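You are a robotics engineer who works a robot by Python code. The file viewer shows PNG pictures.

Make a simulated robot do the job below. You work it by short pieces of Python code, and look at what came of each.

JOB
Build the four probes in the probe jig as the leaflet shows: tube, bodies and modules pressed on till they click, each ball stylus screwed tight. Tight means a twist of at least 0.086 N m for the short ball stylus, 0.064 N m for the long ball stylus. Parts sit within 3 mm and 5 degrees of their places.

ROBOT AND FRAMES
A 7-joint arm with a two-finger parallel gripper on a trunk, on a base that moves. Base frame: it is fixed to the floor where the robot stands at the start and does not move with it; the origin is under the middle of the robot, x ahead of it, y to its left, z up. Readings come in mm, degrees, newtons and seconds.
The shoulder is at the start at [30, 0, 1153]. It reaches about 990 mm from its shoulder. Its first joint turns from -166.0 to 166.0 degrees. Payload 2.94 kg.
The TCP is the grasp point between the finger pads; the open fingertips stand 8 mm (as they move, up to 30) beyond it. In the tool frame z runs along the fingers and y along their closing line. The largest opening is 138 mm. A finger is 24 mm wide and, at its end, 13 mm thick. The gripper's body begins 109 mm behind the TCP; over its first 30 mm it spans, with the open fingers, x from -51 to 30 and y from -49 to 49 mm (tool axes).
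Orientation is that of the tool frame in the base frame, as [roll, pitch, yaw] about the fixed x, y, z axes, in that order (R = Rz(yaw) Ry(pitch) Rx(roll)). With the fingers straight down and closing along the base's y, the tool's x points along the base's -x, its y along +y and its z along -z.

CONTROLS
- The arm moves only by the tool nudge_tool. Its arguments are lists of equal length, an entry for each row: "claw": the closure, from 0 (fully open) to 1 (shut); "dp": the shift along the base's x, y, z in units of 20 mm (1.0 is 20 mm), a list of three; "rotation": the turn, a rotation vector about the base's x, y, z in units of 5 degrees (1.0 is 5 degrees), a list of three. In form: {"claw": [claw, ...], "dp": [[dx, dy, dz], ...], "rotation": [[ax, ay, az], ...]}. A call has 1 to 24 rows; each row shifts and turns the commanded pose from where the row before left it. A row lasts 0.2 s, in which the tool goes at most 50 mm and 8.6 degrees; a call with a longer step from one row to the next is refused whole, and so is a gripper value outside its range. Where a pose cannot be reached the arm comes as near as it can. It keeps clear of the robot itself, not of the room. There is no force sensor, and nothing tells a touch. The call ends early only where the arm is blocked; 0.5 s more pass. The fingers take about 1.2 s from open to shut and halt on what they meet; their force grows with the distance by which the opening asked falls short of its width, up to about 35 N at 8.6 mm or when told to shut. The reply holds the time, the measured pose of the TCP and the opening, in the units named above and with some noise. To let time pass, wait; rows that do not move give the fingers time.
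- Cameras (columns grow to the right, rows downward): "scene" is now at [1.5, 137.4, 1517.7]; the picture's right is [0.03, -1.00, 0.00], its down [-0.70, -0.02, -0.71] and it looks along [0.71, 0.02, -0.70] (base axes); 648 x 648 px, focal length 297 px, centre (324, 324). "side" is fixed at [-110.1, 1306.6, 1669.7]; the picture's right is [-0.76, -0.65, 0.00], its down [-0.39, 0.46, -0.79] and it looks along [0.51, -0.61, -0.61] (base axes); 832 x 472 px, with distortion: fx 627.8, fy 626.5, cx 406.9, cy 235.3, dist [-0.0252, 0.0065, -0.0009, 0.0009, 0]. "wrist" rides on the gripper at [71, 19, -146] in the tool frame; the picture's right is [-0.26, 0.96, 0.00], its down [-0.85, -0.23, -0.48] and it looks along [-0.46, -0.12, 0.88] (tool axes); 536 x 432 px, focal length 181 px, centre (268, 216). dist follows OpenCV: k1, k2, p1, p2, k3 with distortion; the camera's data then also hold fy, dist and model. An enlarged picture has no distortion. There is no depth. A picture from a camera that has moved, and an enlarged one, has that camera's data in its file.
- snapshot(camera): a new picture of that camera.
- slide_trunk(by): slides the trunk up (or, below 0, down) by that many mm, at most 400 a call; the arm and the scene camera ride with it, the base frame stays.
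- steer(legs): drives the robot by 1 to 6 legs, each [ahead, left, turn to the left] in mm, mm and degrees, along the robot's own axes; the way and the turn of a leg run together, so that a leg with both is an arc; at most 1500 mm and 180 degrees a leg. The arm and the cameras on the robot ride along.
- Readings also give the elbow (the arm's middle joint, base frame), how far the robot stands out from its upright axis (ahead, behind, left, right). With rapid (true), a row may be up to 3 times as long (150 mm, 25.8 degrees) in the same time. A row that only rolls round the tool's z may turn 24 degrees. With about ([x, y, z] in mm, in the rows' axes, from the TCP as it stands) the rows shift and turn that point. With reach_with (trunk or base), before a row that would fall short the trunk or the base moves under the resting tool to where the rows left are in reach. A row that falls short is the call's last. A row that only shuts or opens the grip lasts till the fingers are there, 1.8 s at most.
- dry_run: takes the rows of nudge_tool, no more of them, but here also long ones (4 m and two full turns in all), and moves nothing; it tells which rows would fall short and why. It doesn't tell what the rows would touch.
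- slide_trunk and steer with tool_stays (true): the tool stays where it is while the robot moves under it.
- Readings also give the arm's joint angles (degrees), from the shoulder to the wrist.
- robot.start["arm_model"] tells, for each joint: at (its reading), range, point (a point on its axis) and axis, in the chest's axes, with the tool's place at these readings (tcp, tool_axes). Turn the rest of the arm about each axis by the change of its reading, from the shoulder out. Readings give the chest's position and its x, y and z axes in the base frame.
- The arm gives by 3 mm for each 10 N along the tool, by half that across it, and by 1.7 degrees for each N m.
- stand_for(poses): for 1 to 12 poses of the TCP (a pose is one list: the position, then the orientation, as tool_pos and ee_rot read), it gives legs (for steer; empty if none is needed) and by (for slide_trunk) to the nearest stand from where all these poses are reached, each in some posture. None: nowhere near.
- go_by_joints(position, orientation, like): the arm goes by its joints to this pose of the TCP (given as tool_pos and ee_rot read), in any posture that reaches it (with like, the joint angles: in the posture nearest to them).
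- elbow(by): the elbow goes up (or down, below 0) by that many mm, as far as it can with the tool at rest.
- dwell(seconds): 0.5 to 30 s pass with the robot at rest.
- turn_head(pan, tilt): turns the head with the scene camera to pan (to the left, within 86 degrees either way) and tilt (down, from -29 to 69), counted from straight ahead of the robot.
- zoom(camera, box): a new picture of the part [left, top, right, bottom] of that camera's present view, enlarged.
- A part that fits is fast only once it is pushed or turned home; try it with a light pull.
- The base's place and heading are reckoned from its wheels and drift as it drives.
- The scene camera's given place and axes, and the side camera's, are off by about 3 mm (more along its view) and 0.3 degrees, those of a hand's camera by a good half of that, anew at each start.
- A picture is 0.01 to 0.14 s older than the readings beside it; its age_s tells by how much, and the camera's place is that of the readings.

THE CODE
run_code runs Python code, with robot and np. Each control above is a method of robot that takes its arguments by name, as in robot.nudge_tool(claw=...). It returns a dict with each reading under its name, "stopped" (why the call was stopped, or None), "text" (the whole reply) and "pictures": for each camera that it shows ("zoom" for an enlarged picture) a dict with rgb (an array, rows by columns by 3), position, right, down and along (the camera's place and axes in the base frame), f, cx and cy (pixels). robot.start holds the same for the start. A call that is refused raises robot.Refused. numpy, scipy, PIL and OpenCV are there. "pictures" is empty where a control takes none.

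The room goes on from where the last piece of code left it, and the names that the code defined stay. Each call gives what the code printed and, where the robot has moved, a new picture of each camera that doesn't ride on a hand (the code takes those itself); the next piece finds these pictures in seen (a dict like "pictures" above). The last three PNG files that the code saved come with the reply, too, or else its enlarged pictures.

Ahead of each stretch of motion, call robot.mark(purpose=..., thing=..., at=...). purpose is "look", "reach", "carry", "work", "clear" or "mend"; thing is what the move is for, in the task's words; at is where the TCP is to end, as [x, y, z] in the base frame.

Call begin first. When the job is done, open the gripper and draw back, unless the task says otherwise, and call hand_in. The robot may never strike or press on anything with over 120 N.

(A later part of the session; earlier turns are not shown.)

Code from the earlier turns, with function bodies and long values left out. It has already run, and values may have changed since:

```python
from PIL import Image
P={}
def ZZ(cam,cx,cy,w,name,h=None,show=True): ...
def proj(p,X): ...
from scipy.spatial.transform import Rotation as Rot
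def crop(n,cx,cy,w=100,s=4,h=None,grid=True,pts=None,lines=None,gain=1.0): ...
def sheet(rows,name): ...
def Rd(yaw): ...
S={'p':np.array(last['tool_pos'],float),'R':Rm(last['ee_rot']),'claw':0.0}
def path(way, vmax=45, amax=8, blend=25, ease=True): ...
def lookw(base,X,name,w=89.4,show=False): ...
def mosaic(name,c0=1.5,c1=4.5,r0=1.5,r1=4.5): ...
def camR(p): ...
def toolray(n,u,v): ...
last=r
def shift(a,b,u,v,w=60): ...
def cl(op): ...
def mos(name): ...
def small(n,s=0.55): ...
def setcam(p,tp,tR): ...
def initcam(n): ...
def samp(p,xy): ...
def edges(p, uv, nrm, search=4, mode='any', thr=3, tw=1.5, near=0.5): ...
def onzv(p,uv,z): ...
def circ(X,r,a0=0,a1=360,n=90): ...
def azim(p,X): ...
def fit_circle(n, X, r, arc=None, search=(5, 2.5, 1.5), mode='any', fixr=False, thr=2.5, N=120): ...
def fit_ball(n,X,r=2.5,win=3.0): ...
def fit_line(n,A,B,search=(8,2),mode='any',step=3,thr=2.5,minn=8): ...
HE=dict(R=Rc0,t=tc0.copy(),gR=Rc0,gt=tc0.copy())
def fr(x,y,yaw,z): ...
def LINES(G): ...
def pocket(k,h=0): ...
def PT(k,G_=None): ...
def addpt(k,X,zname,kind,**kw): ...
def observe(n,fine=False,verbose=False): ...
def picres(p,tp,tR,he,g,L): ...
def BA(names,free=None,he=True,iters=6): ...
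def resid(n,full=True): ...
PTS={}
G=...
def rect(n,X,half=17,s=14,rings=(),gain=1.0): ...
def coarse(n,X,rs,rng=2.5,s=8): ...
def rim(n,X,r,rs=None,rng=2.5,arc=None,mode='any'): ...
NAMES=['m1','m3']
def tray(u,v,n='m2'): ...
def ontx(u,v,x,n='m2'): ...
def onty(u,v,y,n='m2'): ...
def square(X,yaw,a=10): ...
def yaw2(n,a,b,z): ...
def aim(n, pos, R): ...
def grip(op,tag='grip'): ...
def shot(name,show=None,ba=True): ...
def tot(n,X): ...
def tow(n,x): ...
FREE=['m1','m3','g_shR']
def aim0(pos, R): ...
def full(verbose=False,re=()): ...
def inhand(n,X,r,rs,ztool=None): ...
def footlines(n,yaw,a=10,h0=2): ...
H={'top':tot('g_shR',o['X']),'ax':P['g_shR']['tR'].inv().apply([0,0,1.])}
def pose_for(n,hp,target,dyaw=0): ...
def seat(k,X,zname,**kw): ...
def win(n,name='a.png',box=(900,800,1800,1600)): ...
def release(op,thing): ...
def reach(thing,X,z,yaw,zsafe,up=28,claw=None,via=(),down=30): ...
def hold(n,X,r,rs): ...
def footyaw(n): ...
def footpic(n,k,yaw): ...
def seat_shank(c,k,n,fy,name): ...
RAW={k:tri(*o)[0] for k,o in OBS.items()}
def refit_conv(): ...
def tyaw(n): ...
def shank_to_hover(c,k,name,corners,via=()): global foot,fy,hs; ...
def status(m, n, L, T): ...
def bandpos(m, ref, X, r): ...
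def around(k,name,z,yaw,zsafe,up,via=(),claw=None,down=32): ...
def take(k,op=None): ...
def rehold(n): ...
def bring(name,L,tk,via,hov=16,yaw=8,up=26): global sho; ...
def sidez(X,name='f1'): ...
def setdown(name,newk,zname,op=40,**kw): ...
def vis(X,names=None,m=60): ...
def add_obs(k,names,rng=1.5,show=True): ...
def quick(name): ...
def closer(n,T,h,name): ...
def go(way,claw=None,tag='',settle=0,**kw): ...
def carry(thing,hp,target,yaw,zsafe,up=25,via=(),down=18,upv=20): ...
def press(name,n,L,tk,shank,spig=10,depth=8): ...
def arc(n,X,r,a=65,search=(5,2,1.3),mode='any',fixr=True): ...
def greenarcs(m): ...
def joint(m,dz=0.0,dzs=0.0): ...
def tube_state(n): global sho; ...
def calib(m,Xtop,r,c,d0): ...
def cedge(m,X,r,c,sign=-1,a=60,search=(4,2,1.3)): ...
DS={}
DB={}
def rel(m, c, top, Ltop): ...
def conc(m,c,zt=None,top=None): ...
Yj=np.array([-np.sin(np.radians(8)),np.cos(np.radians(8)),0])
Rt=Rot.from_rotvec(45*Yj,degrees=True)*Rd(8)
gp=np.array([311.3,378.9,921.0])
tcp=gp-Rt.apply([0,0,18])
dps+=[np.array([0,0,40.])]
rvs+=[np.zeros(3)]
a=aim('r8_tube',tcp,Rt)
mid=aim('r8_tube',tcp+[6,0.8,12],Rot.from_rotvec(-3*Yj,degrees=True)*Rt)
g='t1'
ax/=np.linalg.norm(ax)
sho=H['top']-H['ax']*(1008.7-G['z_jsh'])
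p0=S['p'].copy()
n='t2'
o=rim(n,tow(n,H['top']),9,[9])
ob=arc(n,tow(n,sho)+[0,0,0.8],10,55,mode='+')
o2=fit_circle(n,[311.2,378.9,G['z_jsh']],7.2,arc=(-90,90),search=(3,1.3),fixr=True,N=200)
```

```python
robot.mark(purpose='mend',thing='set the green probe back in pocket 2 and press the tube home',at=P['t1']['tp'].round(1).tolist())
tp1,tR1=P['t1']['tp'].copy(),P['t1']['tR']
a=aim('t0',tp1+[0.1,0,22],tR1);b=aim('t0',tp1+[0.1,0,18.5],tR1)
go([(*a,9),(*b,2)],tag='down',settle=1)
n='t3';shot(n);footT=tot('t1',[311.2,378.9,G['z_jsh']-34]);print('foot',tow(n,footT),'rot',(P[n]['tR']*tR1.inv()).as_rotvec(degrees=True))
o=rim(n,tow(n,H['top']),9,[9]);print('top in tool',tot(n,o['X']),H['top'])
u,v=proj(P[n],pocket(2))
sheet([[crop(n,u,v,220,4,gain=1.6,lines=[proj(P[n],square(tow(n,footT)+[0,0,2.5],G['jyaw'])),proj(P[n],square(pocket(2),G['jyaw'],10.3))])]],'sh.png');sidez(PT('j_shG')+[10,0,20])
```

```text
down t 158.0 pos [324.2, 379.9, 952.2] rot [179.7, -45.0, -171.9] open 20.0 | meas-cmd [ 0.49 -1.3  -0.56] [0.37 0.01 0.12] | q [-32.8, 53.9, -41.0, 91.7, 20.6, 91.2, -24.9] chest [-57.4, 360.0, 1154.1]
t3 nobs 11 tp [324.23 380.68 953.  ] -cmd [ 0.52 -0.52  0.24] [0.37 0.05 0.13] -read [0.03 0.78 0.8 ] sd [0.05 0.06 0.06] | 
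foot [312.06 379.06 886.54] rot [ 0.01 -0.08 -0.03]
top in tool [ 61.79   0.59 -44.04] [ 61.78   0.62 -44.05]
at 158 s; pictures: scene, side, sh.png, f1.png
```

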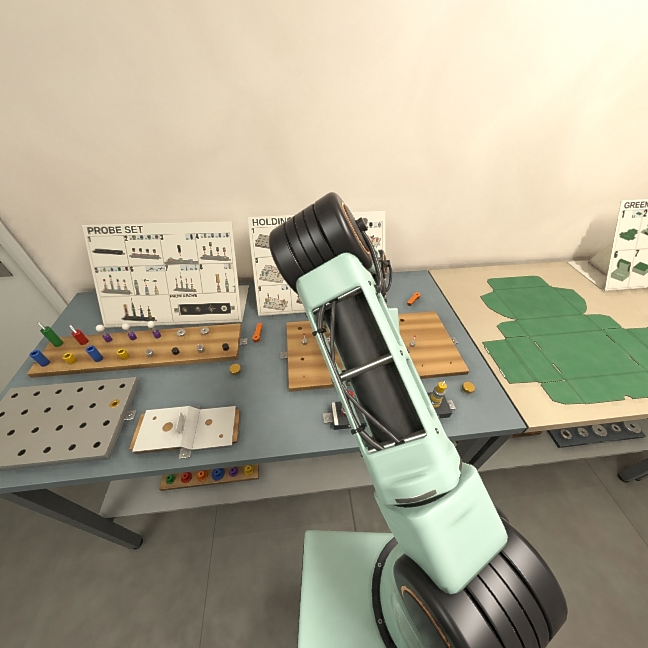

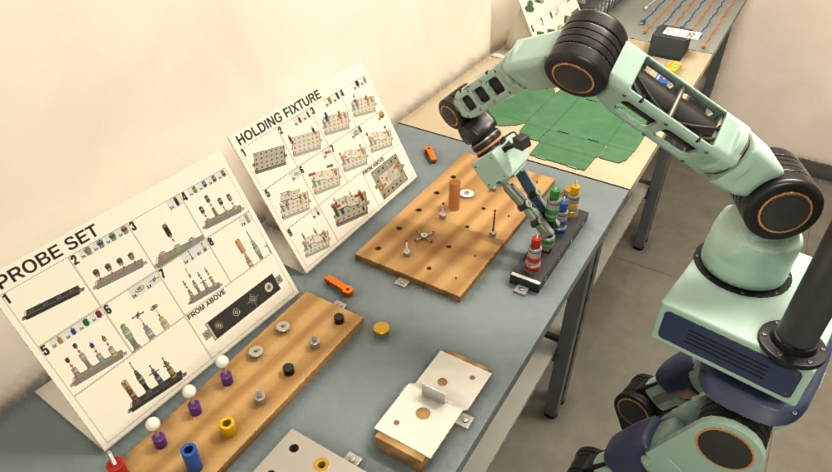

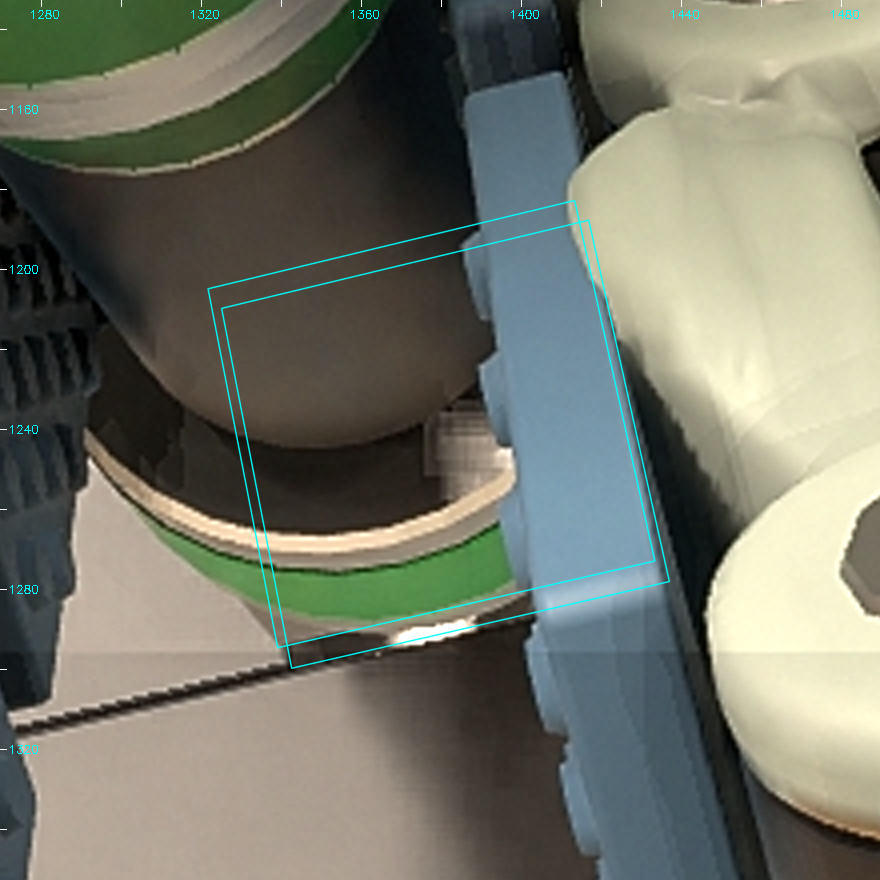

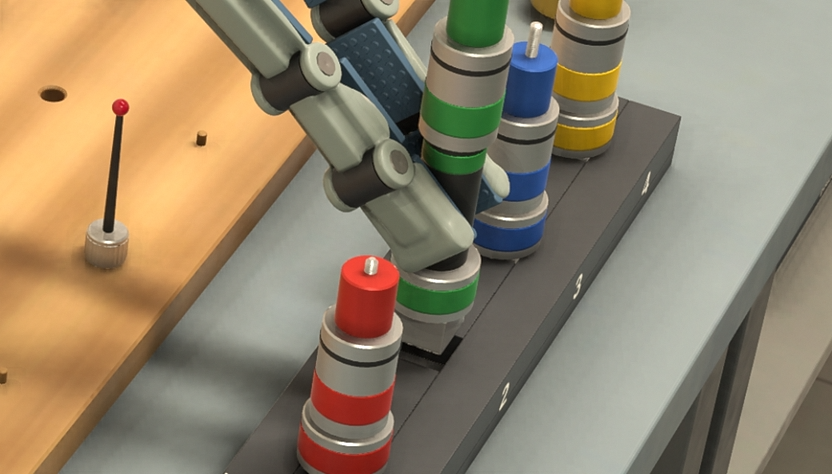

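```python
p0=S['p'].copy();R0=S['R'];Xj=np.array([np.cos(np.radians(8)),np.sin(np.radians(8)),0])
d=np.array([-0.6,-0.15,0]);dz=tp1[2]-P[n]['tp'][2]
go([(p0+d+[0,0,-2],None,2),(p0+d+[0,0,dz],None,4),(p0+d+[0,0,dz-4.1]-1.35*Xj,Rot.from_rotvec(-0.35*Yj,degrees=True)*R0,2)],tag='press')
m='t4';shot(m);print('foot',tow(m,footT),'tp-tp1',P[m]['tp']-tp1,'rot',(P[m]['tR']*tR1.inv()).as_rotvec(degrees=True))
o=rim(m,tow(m,H['top']),9,[9]);print('top in tool',tot(m,o['X']),H['top'],o['X'])
for k in ('t0','t1','t2','t3','t4'):
    dzk=P[k]['tp'][2]-tp1[2] if k in('t2','t3') else 0
    top=rim(k,tow(k,H['top']) if k!='t0' else np.array([311.2,379,1008.7]),9,[9])['X']
    b=cedge(k,top-[0,0,57.1+9.23],10.2,'G',a=50);s=cedge(k,top-[0,0,107.1+DS['G']],14.9,'G',a=40,search=(5,2,1.3));ax=(top-b['X'])/66.33
    print(k,'lean',np.degrees(ax[:2]),'shank - axis',(s['X']-(top-ax*(107.1+DS['G'])))[:2],round(b['frac'],2),round(s['frac'],2))
P['sp']=sidez(PT('j_shG')+[10,0,20])
```

```text
press t 159.9 pos [324.2, 380.8, 932.9] rot [179.6, -45.0, -171.8] open 20.0 | meas-cmd [ 2.42 -0.06  3.4 ] [0.39 0.37 0.15] | q [-32.9, 56.3, -41.1, 91.6, 22.2, 89.7, -25.7] chest [-57.7, 360.1, 1153.9]
t4 nobs 11 tp [323.67 380.75 933.81] -cmd [ 1.89 -0.11  4.31] [0.33 0.43 0.15] -read [-0.53 -0.05  0.91] sd [0.04 0.05 0.05] | 
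foot [311.45 379.13 867.36] tp-tp1 [ 0.21  0.21 -0.03] rot [ 0.02 -0.04 -0.01]
top in tool [ 61.8    0.57 -44.03] [ 61.78   0.62 -44.05] [ 311.29  379.31 1008.66]
t0 lean [ 0.03 -0.1 ] shank - axis [-0.05 -0.42] 1.0 1.0
t1 lean [-0.03  0.01] shank - axis [-0.07 -0.07] 1.0 0.51
t2 lean [-0.16 -0.02] shank - axis [-0.09 -0.12] 1.0 0.51
t3 lean [-0.12 -0.03] shank - axis [-0.1  -0.13] 1.0 0.51
t4 lean [-0.09 -0.04] shank - axis [-0.08 -0.04] 1.0 0.49
at 160 s; pictures: scene, side, f1.png
```

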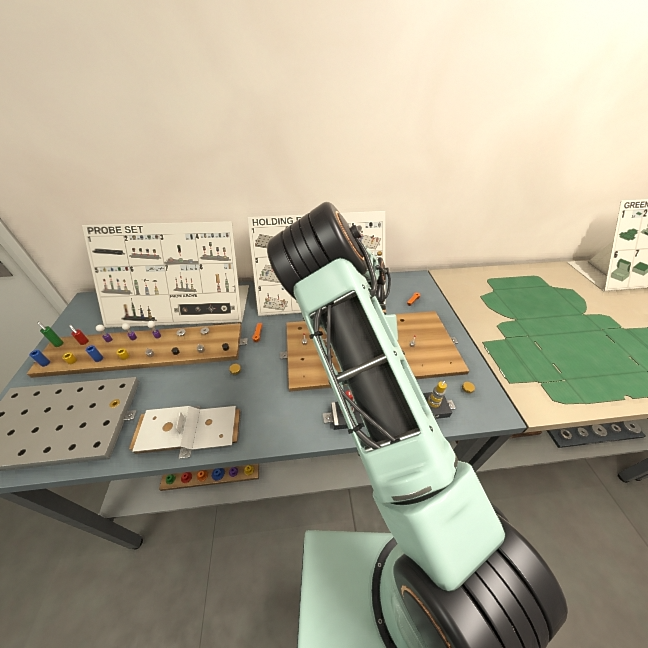

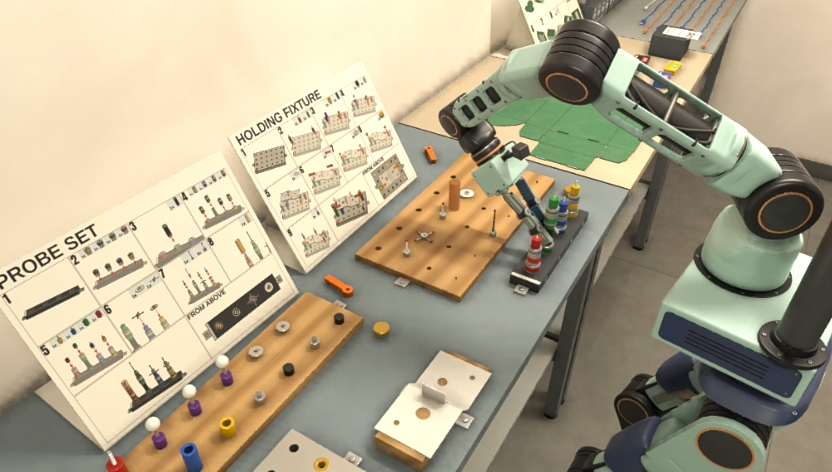

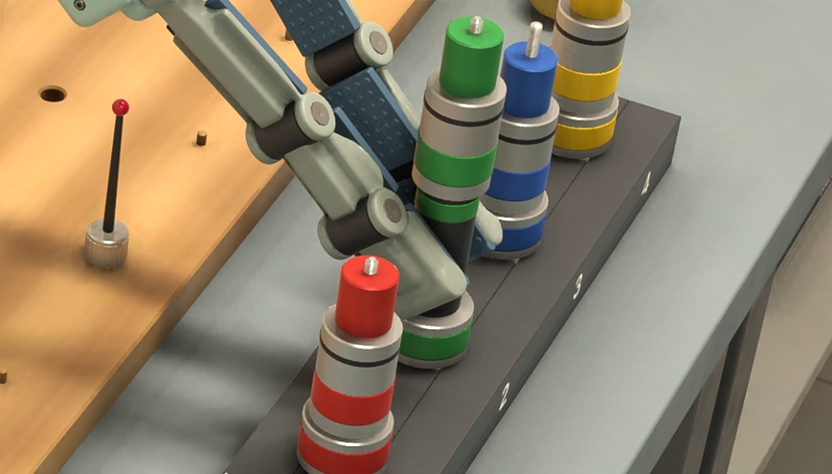

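```python
print(HE); print({k:(round(float(v),2) if np.isscalar(v) else v) for k,v in G.items()})
for k,v in PTS.items(): print(k,np.round(PT(k),2),v)
print(NAMES,FREE); print(RAW)
print(last['text'])
print(R0.as_matrix(), (S['R']*R0.inv()).as_rotvec(degrees=True))
```

```text
.02, 'wz': 0.32, 'shR.x': 483.18, 'shR.y': 182.46, 'z_sh': 909.35, 'shG.x': 470.21, 'shG.y': 252.75, 'shB.x': 614.52, 'shB.y': 196.19, 'shY.x': 546.26, 'shY.y': 188.62, 'boR.x': 591.56, 'boR.y': 504.62, 'z_bo': 914.27, 'boG.x': 614.1, 'boG.y': 346.18, 'boB.x': 580.3, 'boB.y': 583.85, 'boY.x': 602.82, 'boY.y': 425.41, 'stA.x': 520.55, 'stA.y': 255.66, 'z_st': 914.23, 'stB.x': 543.33, 'stB.y': 416.32, 'stC.x': 520.07, 'stC.y': 564.57, 'stL.x': 424.6, 'stL.y': 400.04, 'z_stL': 940.33, 'sb1.x': 551.8, 'sb1.y': 491.59, 'z_sb': 880.24, 'sb2.x': 524.19, 'sb2.y': 474.33, 'sb3.x': 506.91, 'sb3.y': 501.91, 'sb4.x': 534.51, 'sb4.y': 519.17, 'disc.x': 555.23, 'disc.y': 310.02, 'z_disc': 884.24, 'tube.x': 625.41, 'tube.y': 266.97, 'z_tube': 926.25, 'j_shR.x': 301.43, 'j_shR.y': 447.91, 'z_jsh': 901.4, 'j_shG.x': 311.14, 'j_shG.y': 379.05, 'j_shB.x': 321.44, 'j_shB.y': 309.69, 'j_shY.x': 331.28, 'j_shY.y': 240.59, 'j_tube.x': 311.71, 'j_tube.y': 378.7, 'z_jtube': 951.55, 'j_boR.x': 301.38, 'j_boR.y': 448.22, 'z_jbo': 939.5, 'j_boB.x': 321.48, 'j_boB.y': 309.87, 'j_boY.x': 331.41, 'j_boY.y': 240.59, 'moR.x': 495.28, 'moR.y': 329.3, 'z_mo': 895.64, 'moG.x': 484.0, 'moG.y': 408.5, 'moB.x': 472.72, 'moB.y': 487.72, 'moY.x': 461.47, 'moY.y': 566.98, 'j_boG.x': 311.66, 'j_boG.y': 378.71, 'z_jboG': 989.67, 'j_moR.x': 301.51, 'j_moR.y': 448.41, 'z_jmo': 958.79, 'j_moB.x': 321.42, 'j_moB.y': 309.91, 'j_moY.x': 331.07, 'j_moY.y': 240.35}
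shR [483.18 182.46 909.35] {'z': 'z_sh', 'kind': 'circ', 'on': False, 'r': 7.2, 'rs': [7.2, 14.0], 'seen': True}
shG [470.21 252.75 909.35] {'z': 'z_sh', 'kind': 'circ', 'on': False, 'r': 7.2, 'rs': [7.2, 14.0], 'seen': True}
shB [614.52 196.19 909.35] {'z': 'z_sh', 'kind': 'circ', 'on': False, 'r': 7.2, 'rs': [7.2, 14.0]}
shY [546.26 188.62 909.35] {'z': 'z_sh', 'kind': 'circ', 'on': False, 'r': 7.2, 'rs': [7.2, 14.0], 'seen': True}
boR [591.56 504.62 914.27] {'z': 'z_bo', 'kind': 'circ', 'on': False, 'r': 5.2, 'rs': [5.2, 11.7], 'seen': True}
boG [614.1  346.18 914.27] {'z': 'z_bo', 'kind': 'circ', 'on': False, 'r': 5.2, 'rs': [5.2, 11.7], 'seen': True}
boB [580.3  583.85 914.27] {'z': 'z_bo', 'kind': 'circ', 'on': False, 'r': 5.2, 'rs': [5.2, 11.7], 'seen': True}
boY [602.82 425.41 914.27] {'z': 'z_bo', 'kind': 'circ', 'on': False, 'r': 5.2, 'rs': [5.2, 11.7], 'seen': True}
stA [520.55 255.66 914.23] {'z': 'z_st', 'kind': 'ball', 'on': True, 'r': 3.0, 'seen': True}
stB [543.33 416.32 914.23] {'z': 'z_st', 'kind': 'ball', 'on': True, 'r': 3.0, 'seen': True}
stC [520.07 564.57 914.23] {'z': 'z_st', 'kind': 'ball', 'on': True, 'r': 3.0, 'seen': True}
stL [424.6  400.04 940.33] {'z': 'z_stL', 'kind': 'ball', 'on': True, 'r': 3.0, 'seen': True}
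sb1 [551.8  491.59 880.24] {'z': 'z_sb', 'kind': 'ball', 'on': True, 'r': 2.5, 'seen': True}
sb2 [524.19 474.33 880.24] {'z': 'z_sb', 'kind': 'ball', 'on': True, 'r': 2.5, 'seen': True}
sb3 [506.91 501.91 880.24] {'z': 'z_sb', 'kind': 'ball', 'on': True, 'r': 2.5, 'seen': True}
sb4 [534.51 519.17 880.24] {'z': 'z_sb', 'kind': 'ball', 'on': True, 'r': 2.5, 'seen': True}
disc [555.23 310.02 884.24] {'z': 'z_disc', 'kind': 'circ', 'on': True, 'r': 2.9, 'rs': [2.9, 6.8], 'seen': True}
tube [625.41 266.97 926.25] {'z': 'z_tube', 'kind': 'circ', 'on': False, 'r': 7.2, 'rs': [7.2, 9.3], 'seen': True}
j_shR [301.43 447.91 901.4 ] {'z': 'z_jsh', 'kind': 'circ', 'on': False, 'r': 7.2, 'rs': [7.2, 14], 'seen': True}
j_shG [311.14 379.05 901.4 ] {'z': 'z_jsh', 'kind': 'circ', 'on': False, 'r': 7.2, 'rs': [7.2, 14], 'seen': True}
j_shB [321.44 309.69 901.4 ] {'z': 'z_jsh', 'kind': 'circ', 'on': False, 'r': 7.2, 'rs': [7.2, 14], 'seen': True}
j_shY [331.28 240.59 901.4 ] {'z': 'z_jsh', 'kind': 'circ', 'on': False, 'r': 7.2, 'rs': [7.2, 14], 'seen': True}
j_tube [311.71 378.7  951.55] {'z': 'z_jtube', 'kind': 'circ', 'on': False, 'r': 7.2, 'rs': [7.2, 9.3], 'seen': True}
j_boR [301.38 448.22 939.5 ] {'z': 'z_jbo', 'kind': 'circ', 'on': False, 'r': 5.2, 'rs': [5.2, 11.7], 'seen': True}
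j_boB [321.48 309.87 939.5 ] {'z': 'z_jbo', 'kind': 'circ', 'on': False, 'r': 5.2, 'rs': [5.2, 11.7], 'seen': True}
j_boY [331.41 240.59 939.5 ] {'z': 'z_jbo', 'kind': 'circ', 'on': False, 'r': 5.2, 'rs': [5.2, 11.7], 'seen': True}
moR [495.28 329.3  895.64] {'z': 'z_mo', 'kind': 'circ', 'on': False, 'r': 9.0, 'rs': [9.0], 'seen': True}
moG [484.   408.5  895.64] {'z': 'z_mo', 'kind': 'circ', 'on': False, 'r': 9.0, 'rs': [9.0], 'seen': True}
moB [472.72 487.72 895.64] {'z': 'z_mo', 'kind': 'circ', 'on': False, 'r': 9.0, 'rs': [9.0], 'seen': True}
moY [461.47 566.98 895.64] {'z': 'z_mo', 'kind': 'circ', 'on': False, 'r': 9.0, 'rs': [9.0], 'seen': True}
j_boG [311.66 378.71 989.67] {'z': 'z_jboG', 'kind': 'circ', 'on': False, 'r': 5.2, 'rs': [5.2, 11.7], 'seen': True}
j_moR [301.51 448.41 958.79] {'z': 'z_jmo', 'kind': 'circ', 'on': True, 'r': 9.0, 'rs': [9.0], 'seen': True}
j_moB [321.42 309.91 958.79] {'z': 'z_jmo', 'kind': 'circ', 'on': True, 'r': 9.0, 'rs': [9.0], 'seen': True}
j_moY [331.07 240.35 958.79] {'z': 'z_jmo', 'kind': 'circ', 'on': True, 'r': 9.0, 'rs': [9.0], 'seen': True}
['m1', 'm3', 'g_shR', 'h_shR', 's_shR', 'g_shG', 'h_shG', 's_shG', 'g_shB', 'h_shB', 's_shB', 'g_shY', 'h_shY', 's_shY', 'o_tube', 'g_tube', 'h_tube', 'p1_tube', 'p2_tube', 'u_tube', 'o_boR', 'g_boR', 'h_boR', 'p_boR', 'u_boR', 'o_boB', 'g_boB', 'h_boB', 'p_boB', 'u_boB', 'o_boY', 'g_boY', 'h_boY', 'p_boY', 'u_boY', 'o_boG', 'g_boG', 'h_boG', 'p_boG', 'u_boG', 'o_moR', 'g_moR', 'h_moR', 'c_moR', 'p_moR', 'u_moR', 'o_moB', 'g_moB', 'h_moB', 'p_moB', 'u_moB', 'o_moY', 'g_moY', 'h_moY', 'p_moY', 'u_moY', 'o_moG', 'g_moG', 'h_moG', 'p_moG', 'u_moG', 'l_tube', 'r1_tube', 'r2_tube', 'r3_tube', 'r4_tube', 'l2_tube', 'l3_tube', 'r5_tube', 'r6_tube', 'r7_tube', 'r8_tube', 't0', 't1', 't2', 't3', 't4']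 ['m1', 'm3', 'g_shR', 'h_shR', 'g_shG', 'h_shG', 'g_shB', 'h_shB', 'g_shY', 'h_shY', 'o_tube', 'h_tube', 'o_boR', 'h_boR', 'o_boB', 'h_boB', 'o_boY', 'h_boY', 'o_boG', 'h_boG', 'o_moR', 'c_moR', 'o_moB', 'h_moB', 'o_moY', 'h_moY', 'o_moG', 'h_moG']
{'shB': array([612.69, 201.59, 907.18]), 'shY': array([545.18, 193.11, 907.84]), 'shR': array([481.9 , 186.44, 908.05]), 'shG': array([468.71, 256.88, 907.94]), 'tube': array([623.67, 271.49, 924.52]), 'boG': array([611.23, 350.77, 912.87]), 'cap': array([545.04, 373.78, 942.46]), 'disc': array([552.43, 314.78, 883.57]), 'stA': array([518.55, 260.05, 913.33]), 'moR': array([492.99, 333.42, 899.29]), 'stB': array([540.1 , 420.76, 913.95]), 'stC': array([515.54, 568.49, 914.83]), 'stL': array([421.9 , 403.85, 940.02]), 'boB': array([575.8 , 587.24, 913.8 ]), 'boR': array([587.48, 508.74, 913.8 ]), 'star': array([525.3 , 500.98, 884.41]), 'sb1': array([547.77, 495.76, 880.44]), 'sb2': array([520.17, 478.44, 880.7 ]), 'sb3': array([502.68, 506.01, 880.9 ]), 'sb4': array([530.23, 523.52, 880.7 ]), 'moB': array([469.15, 491.55, 907.98]), 'moY': array([457.36, 570.29, 908.78]), 'moG': array([481.04, 412.47, 900.29]), 'bc1': array([433.08, 123.29, 874.04]), 'bc2': array([668.35, 157.6 , 874.1 ]), 'bc3': array([597.21, 630.76, 877.28]), 'jc1': array([364. , 213.8, 881.2]), 'jc2': array([305.49, 204.81, 881.53]), 'p4a': array([341.12, 235.46, 881.92]), 'p4b': array([320.8 , 232.62, 882.  ]), 'p4c': array([317.77, 252.74, 882.06]), 'p4d': array([337.91, 255.57, 882.34]), 'p3a': array([330.47, 304.19, 882.73]), 'p2a': array([320.27, 373.7 , 882.91])}
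t: 159.9
tool_pos: [324.2, 380.8, 932.9]
ee_rot: [179.6, -45.0, -171.8]
opening: 20.0
joint angles: [-32.9, 56.3, -41.1, 91.6, 22.2, 89.7, -25.7]
elbow: [251.1, 509.5, 1332.5]
joints allow a turn about the tool's z of: [230.0, -220.0]
trunk travel left (down, up): [-373.0, 81.0]
robot x, y, heading: [-56.1, 361.0, -0.3]
stands out: [626.0, 283.0, 283.0, 283.0]
chest position: [-57.7, 360.1, 1153.9]
chest axes: [[1.0, -0.0028, 0.0002], [0.0028, 1.0, 0.0], [-0.0002, 0.0, 1.0]]
head pan, tilt: [1.7, 44.7]
[[-0.7  -0.14 -0.7 ]
 [-0.09  0.99 -0.1 ]
 [ 0.71 -0.   -0.71]] [ 0.05 -0.35 -0.  ]
at 160 s; pictures: none, as the robot has not moved
```

```python
print(list(P.keys()))
def best(X,k=4):
    v=vis(np.array(X,float),None,100)
    v=sorted(v,key=lambda t:np.linalg.norm(P[t[0]]['position']-X))
    return v[:k]
rows=[]
for nm,X in [('star',[529.4,496.6,884]),('disc',[555.3,309.9,884]),('stB',[543.4,416.2,895]),('cap',[549,368,910])]:
    b=best(X,4);print(nm,[(n,u,v,round(float(np.linalg.norm(P[n]['position']-X)))) for n,u,v in b])
    rows.append([crop(n,u,v,380,1,grid=False) for n,u,v in b])
sheet(rows,'a.png')
```

```text
['p1', 'p2', 'p3', 'q1', 'q2', 'q3', 'w0', 'g1', 'g2', 'w1', 's0', 'd0', 'g3', 'g4', 's1', 'r1', 'r2', 'r3', 'w2', 'a0', 'm0', 'f1', 'f2', 'm1', 'm2', 'm3', 'g_shR', 'h_shR', 's_shR', 'g_shG', 'h_shG', 's_shG', 'g_shB', 'h_shB', 's_shB', 'g_shY', 'h_shY', 's_shY', 'o_tube', 'g_tube', 'h_tube', 'p1_tube', 'p2_tube', 'u_tube', 'o_boR', 'g_boR', 'h_boR', 'p_boR', 'u_boR', 'o_boB', 'g_boB', 'h_boB', 'p_boB', 'u_boB', 'o_boY', 'g_boY', 'h_boY', 'p_boY', 'u_boY', 'o_boG', 'g_boG', 'h_boG', 'p_boG', 'u_boG', 'o_moR', 'g_moR', 'h_moR', 'h2_moR', 'c_moR', 'p_moR', 'u_moR', 'sp', 'o_moB', 'g_moB', 'h_moB', 'p_moB', 'u_moB', 'o_moY', 'g_moY', 'h_moY', 'p_moY', 'u_moY',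 'o_moG', 'g_moG', 'h_moG', 'p_moG', 'u_moG', 'l_tube', 'r1_tube', 'r2_tube', 'r3_tube', 'r4_tube', 'l2_tube', 'l3_tube', 'r5_tube', 'r6_tube', 'r7_tube', 'r8_tube', 't0', 't1', 't2', 't3', 't4']
star [('o_boR', 1226, 737, 180), ('g_boR', 1226, 738, 180), ('g_boY', 1768, 586, 188), ('o_boY', 1770, 586, 188)]
disc [('g_boG', 1046, 787, 185), ('o_boG', 1047, 787, 186), ('o_tube', 1555, 630, 191), ('g_tube', 1554, 630, 191)]
stB [('o_boY', 1217, 775, 169), ('g_boY', 1216, 775, 169), ('g_boG', 1783, 598, 178), ('o_boG', 1782, 598, 178)]
cap [('g_boG', 1434, 698, 153), ('o_boG', 1434, 698, 154), ('o_boY', 863, 877, 168), ('g_boY', 861, 877, 168)]
at 160 s; pictures: a.png
```

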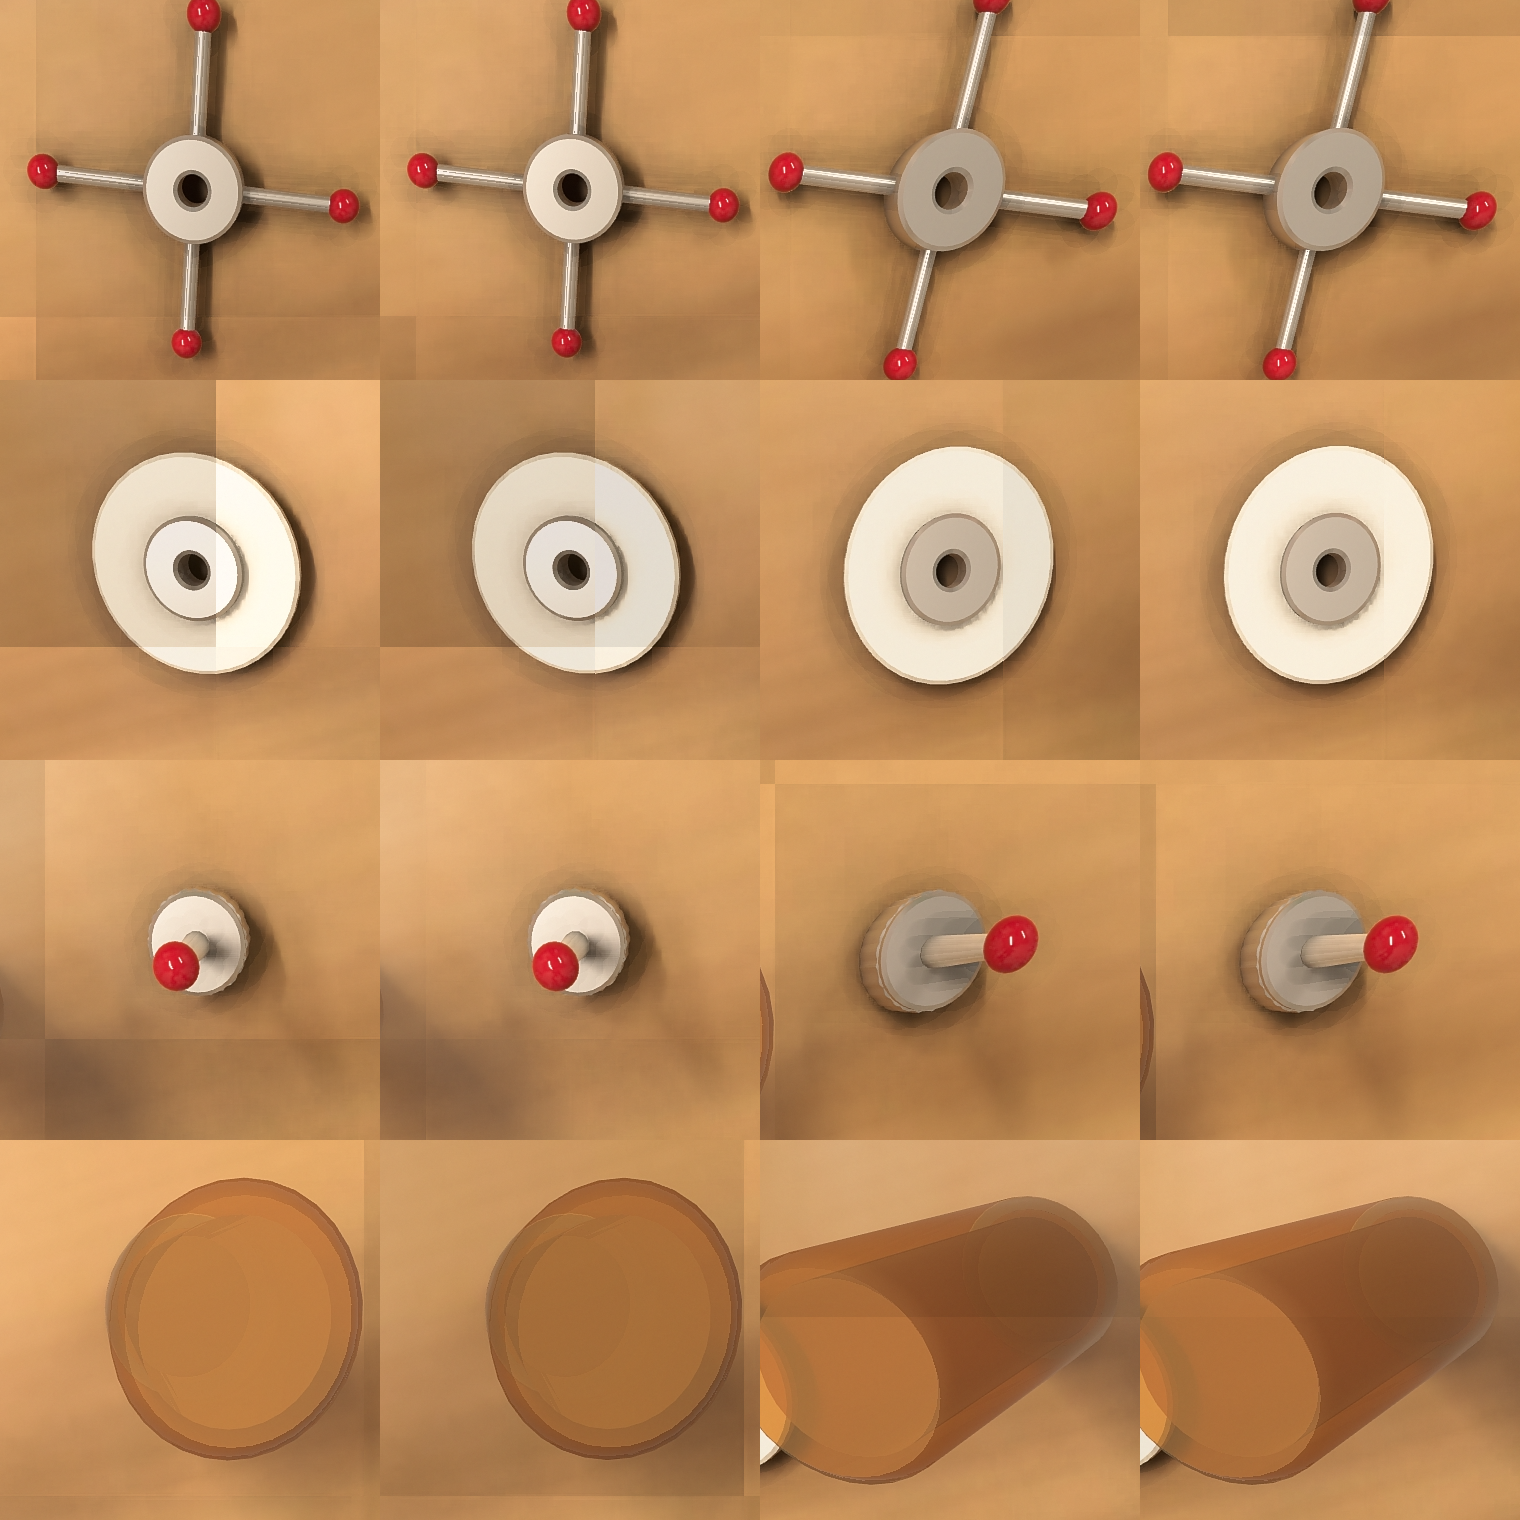

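```python
for n in ['p1','p2','p3','q1','q2','q3','w0','g1','g2','w1','s0','d0','g3','g4','s1','r1','r2','r3','w2','a0','m0']: print(n,P[n]['rgb'].shape,round(P[n]['f']),np.round(P[n]['position']))
sheet([[P[n]['rgb'] for n in ['p1','p2','p3']],[P[n]['rgb'] for n in ['q1','q2','q3']]],'a.png')
```

```text
p1 (474, 832, 3) 3754 [-110. 1307. 1670.]
p2 (474, 832, 3) 3756 [-110. 1307. 1670.]
p3 (474, 832, 3) 3062 [-110. 1307. 1670.]
q1 (648, 648, 3) 1781 [   2.  137. 1518.]
q2 (648, 648, 3) 1781 [   2.  137. 1518.]
q3 (648, 648, 3) 1781 [   2.  137. 1518.]
w0 (432, 536, 3) 181 [  48.  351. 1324.]
g1 (474, 832, 3) 1717 [-110. 1307. 1670.]
g2 (648, 648, 3) 802 [   2.  137. 1518.]
w1 (432, 536, 3) 540 [  48.  351. 1324.]
s0 (648, 648, 3) 297 [   2.  137. 1518.]
d0 (472, 832, 3) 628 [-110. 1307. 1670.]
g3 (474, 832, 3) 1358 [-110. 1307. 1670.]
g4 (648, 648, 3) 770 [   2.  137. 1518.]
s1 (648, 648, 3) 297 [ -55.  496. 1517.]
r1 (648, 648, 3) 1781 [ -55.  496. 1517.]
r2 (648, 648, 3) 1781 [ -55.  496. 1517.]
r3 (648, 648, 3) 1374 [ -55.  496. 1517.]
w2 (432, 536, 3) 181 [  -9.  710. 1324.]
a0 (432, 536, 3) 181 [ 244.  437. 1154.]
m0 (1296, 1608, 3) 1088 [ 244.  437. 1155.]
at 160 s; pictures: none, as the robot has not moved
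```

View a.png

```text
The path a.png is not an absolute path, it should start with `/`. Maybe you meant /a.png?
```

```python
sheet([[P[n]['rgb'] for n in ['r1','r2']]],'l1.png');sheet([[P[n]['rgb'] for n in ['r3','q1']]],'l2.png');sheet([[P[n]['rgb'] for n in ['q2','q3']]],'l3.png')
```

```text
at 160 s; pictures: l1.png, l2.png, l3.png
```

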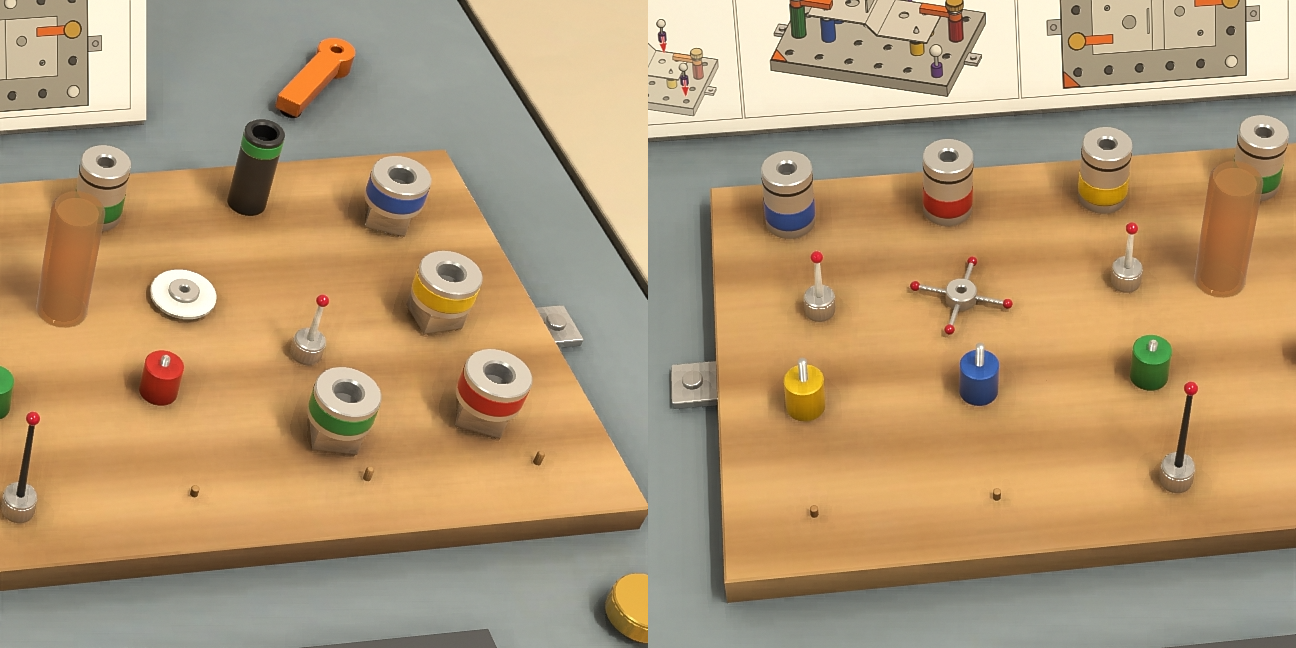

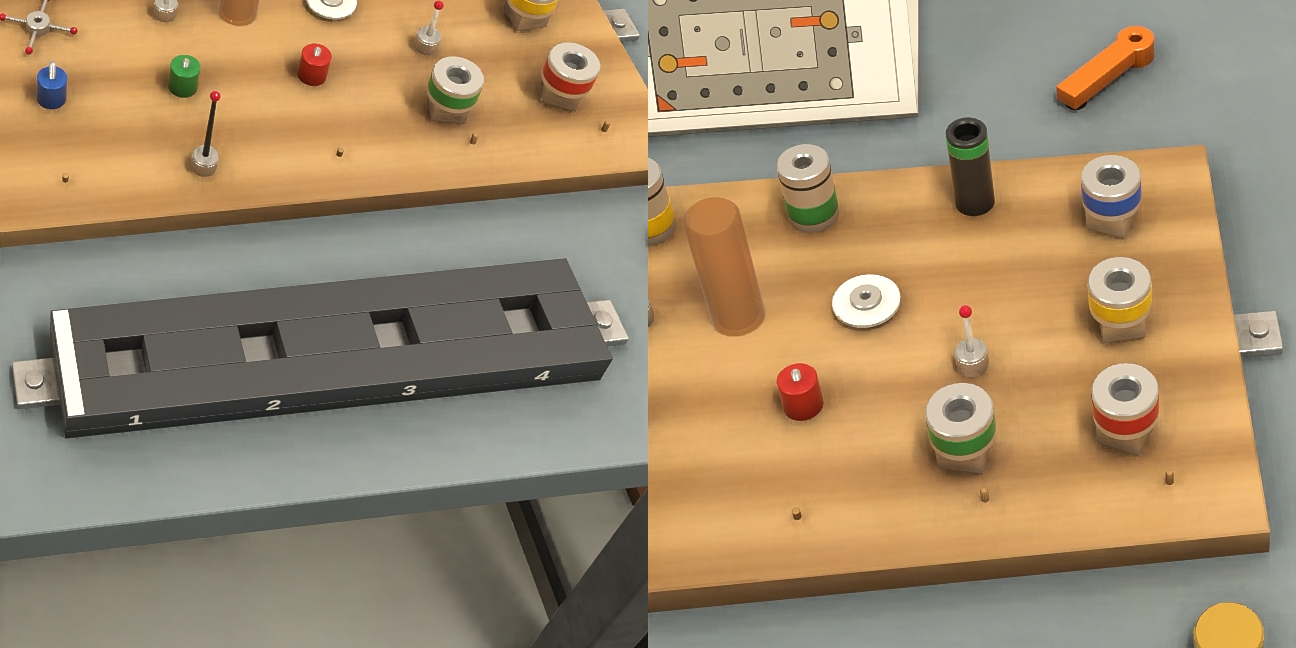

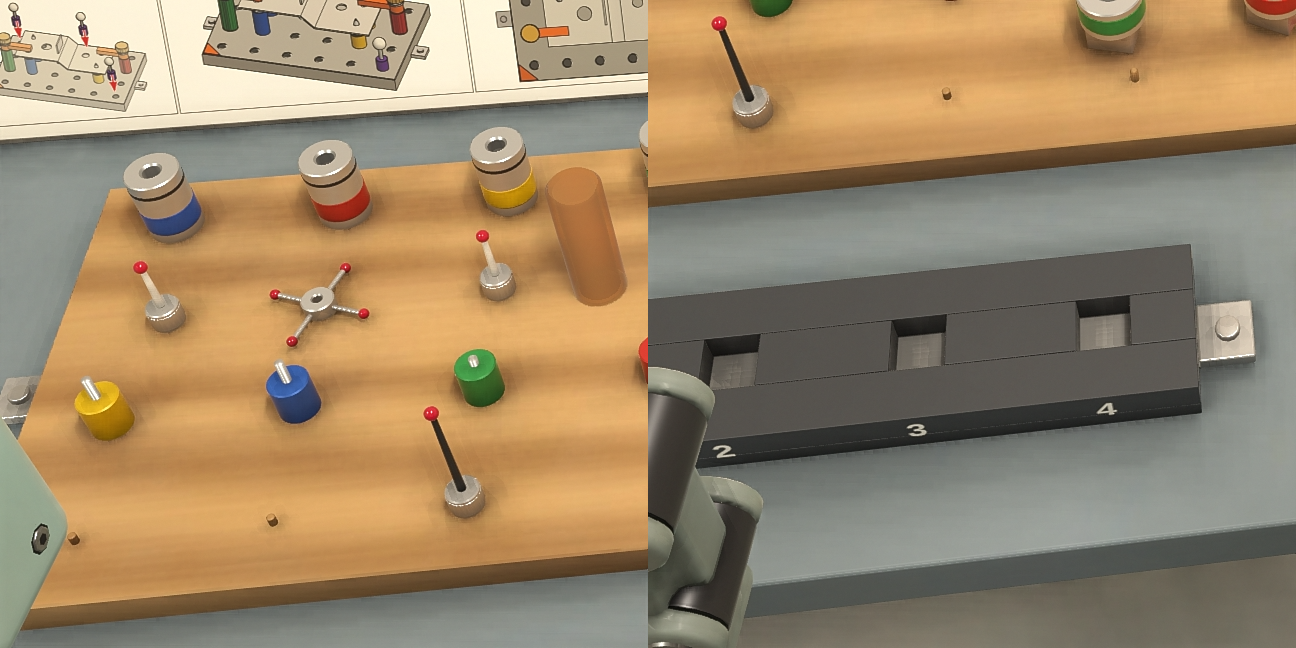

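```python
sheet([[P['p1']['rgb']],[P['p2']['rgb']],[P['p3']['rgb']]],'l1.png');sheet([[P['g1']['rgb']],[P['g3']['rgb']]],'l2.png');sheet([[P['g2']['rgb'],P['g4']['rgb']]],'l3.png')
```

```text
at 160 s; pictures: l1.png, l2.png, l3.png
```

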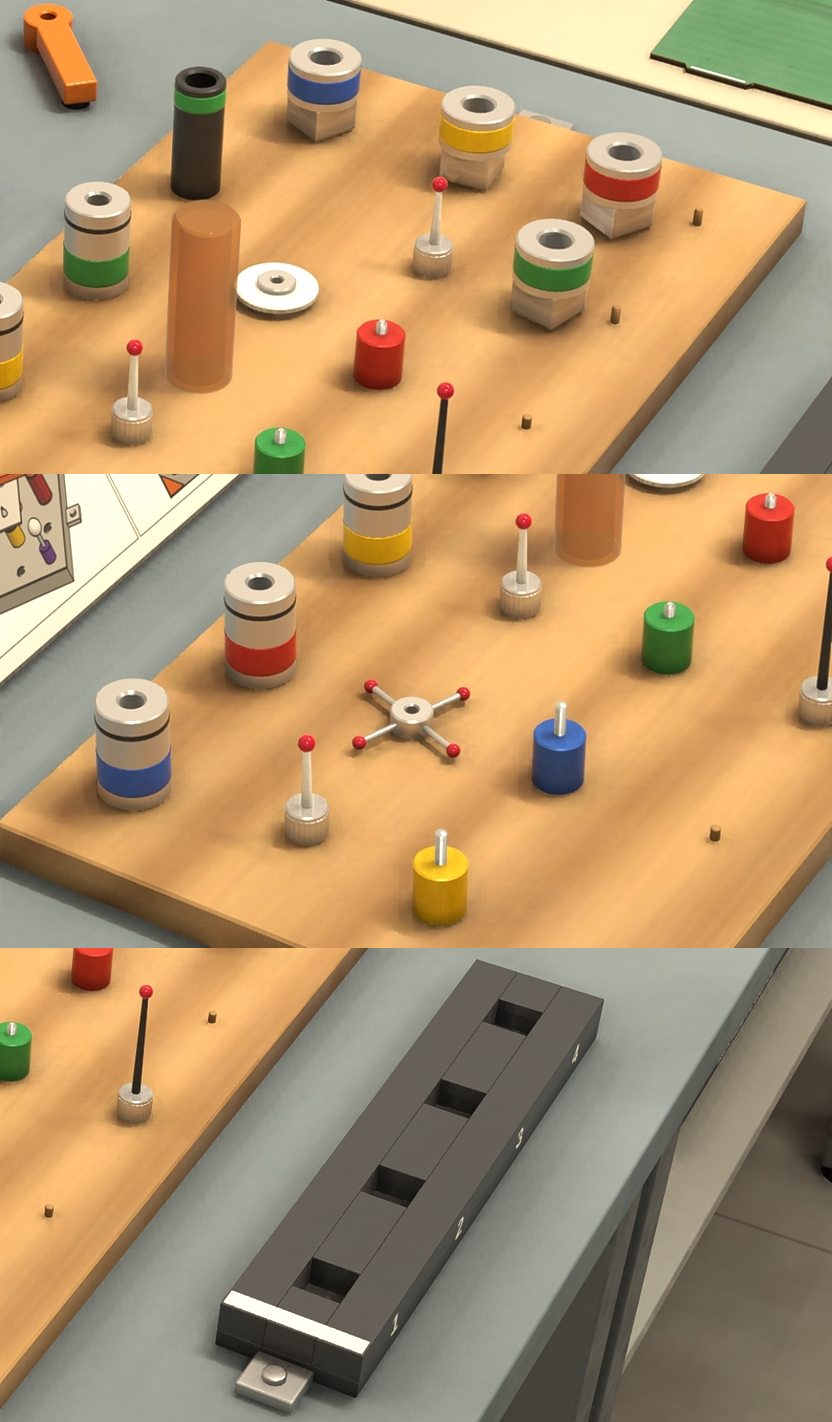

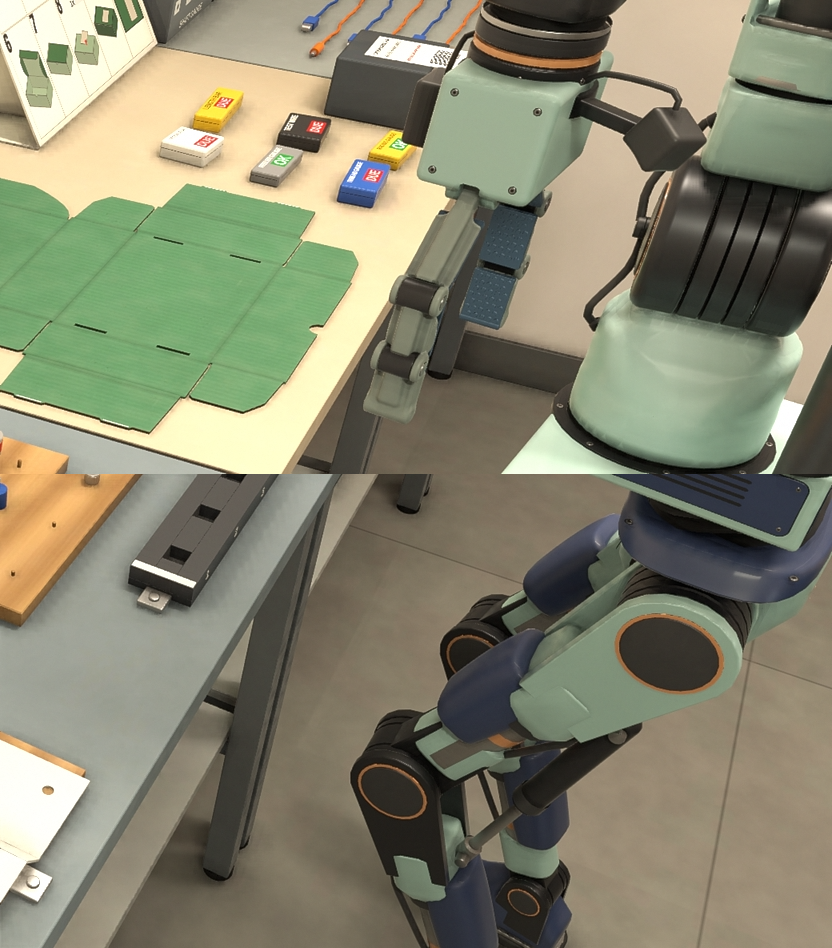

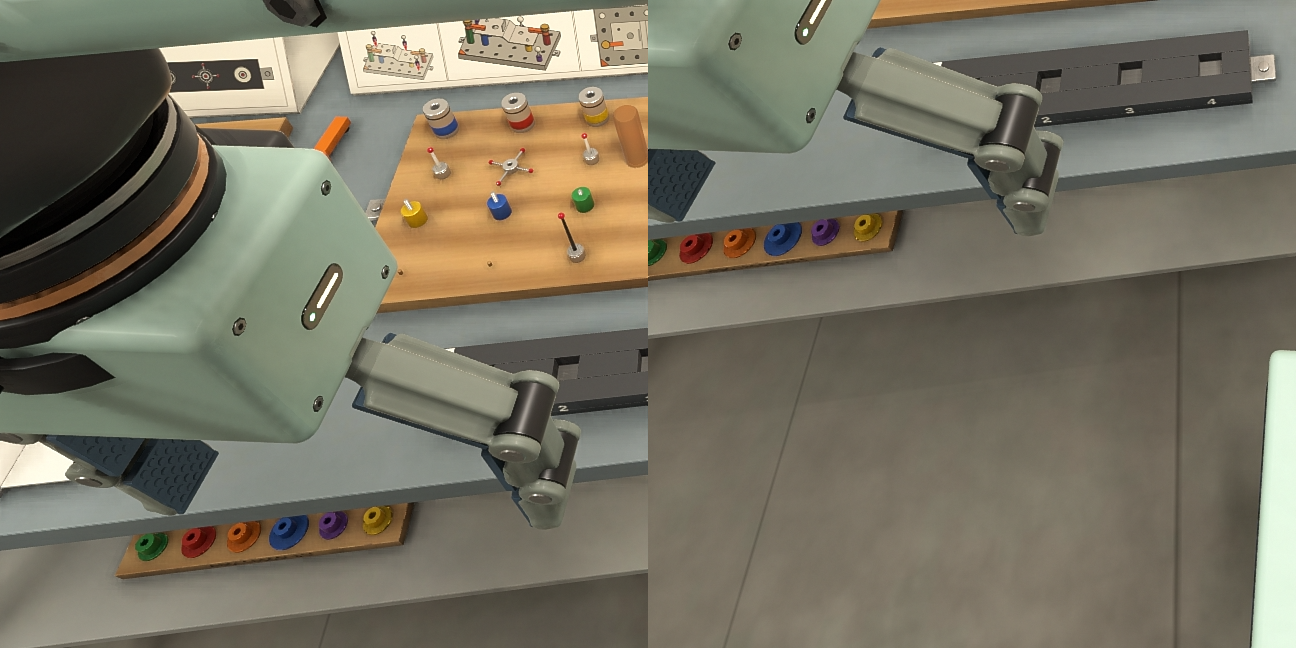

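```python
r=robot.snapshot(camera='scene');P['s2']=r['pictures']['scene']
Image.fromarray(P['s2']['rgb']).resize((1296,1296),Image.BICUBIC).save('s2.png')
r=robot.snapshot(camera='side');P['d2']=r['pictures']['side']
Image.fromarray(P['d2']['rgb']).resize((1664,944),Image.BICUBIC).save('d2.png')
```

```text
at 160 s; pictures: s2.png, d2.png
```

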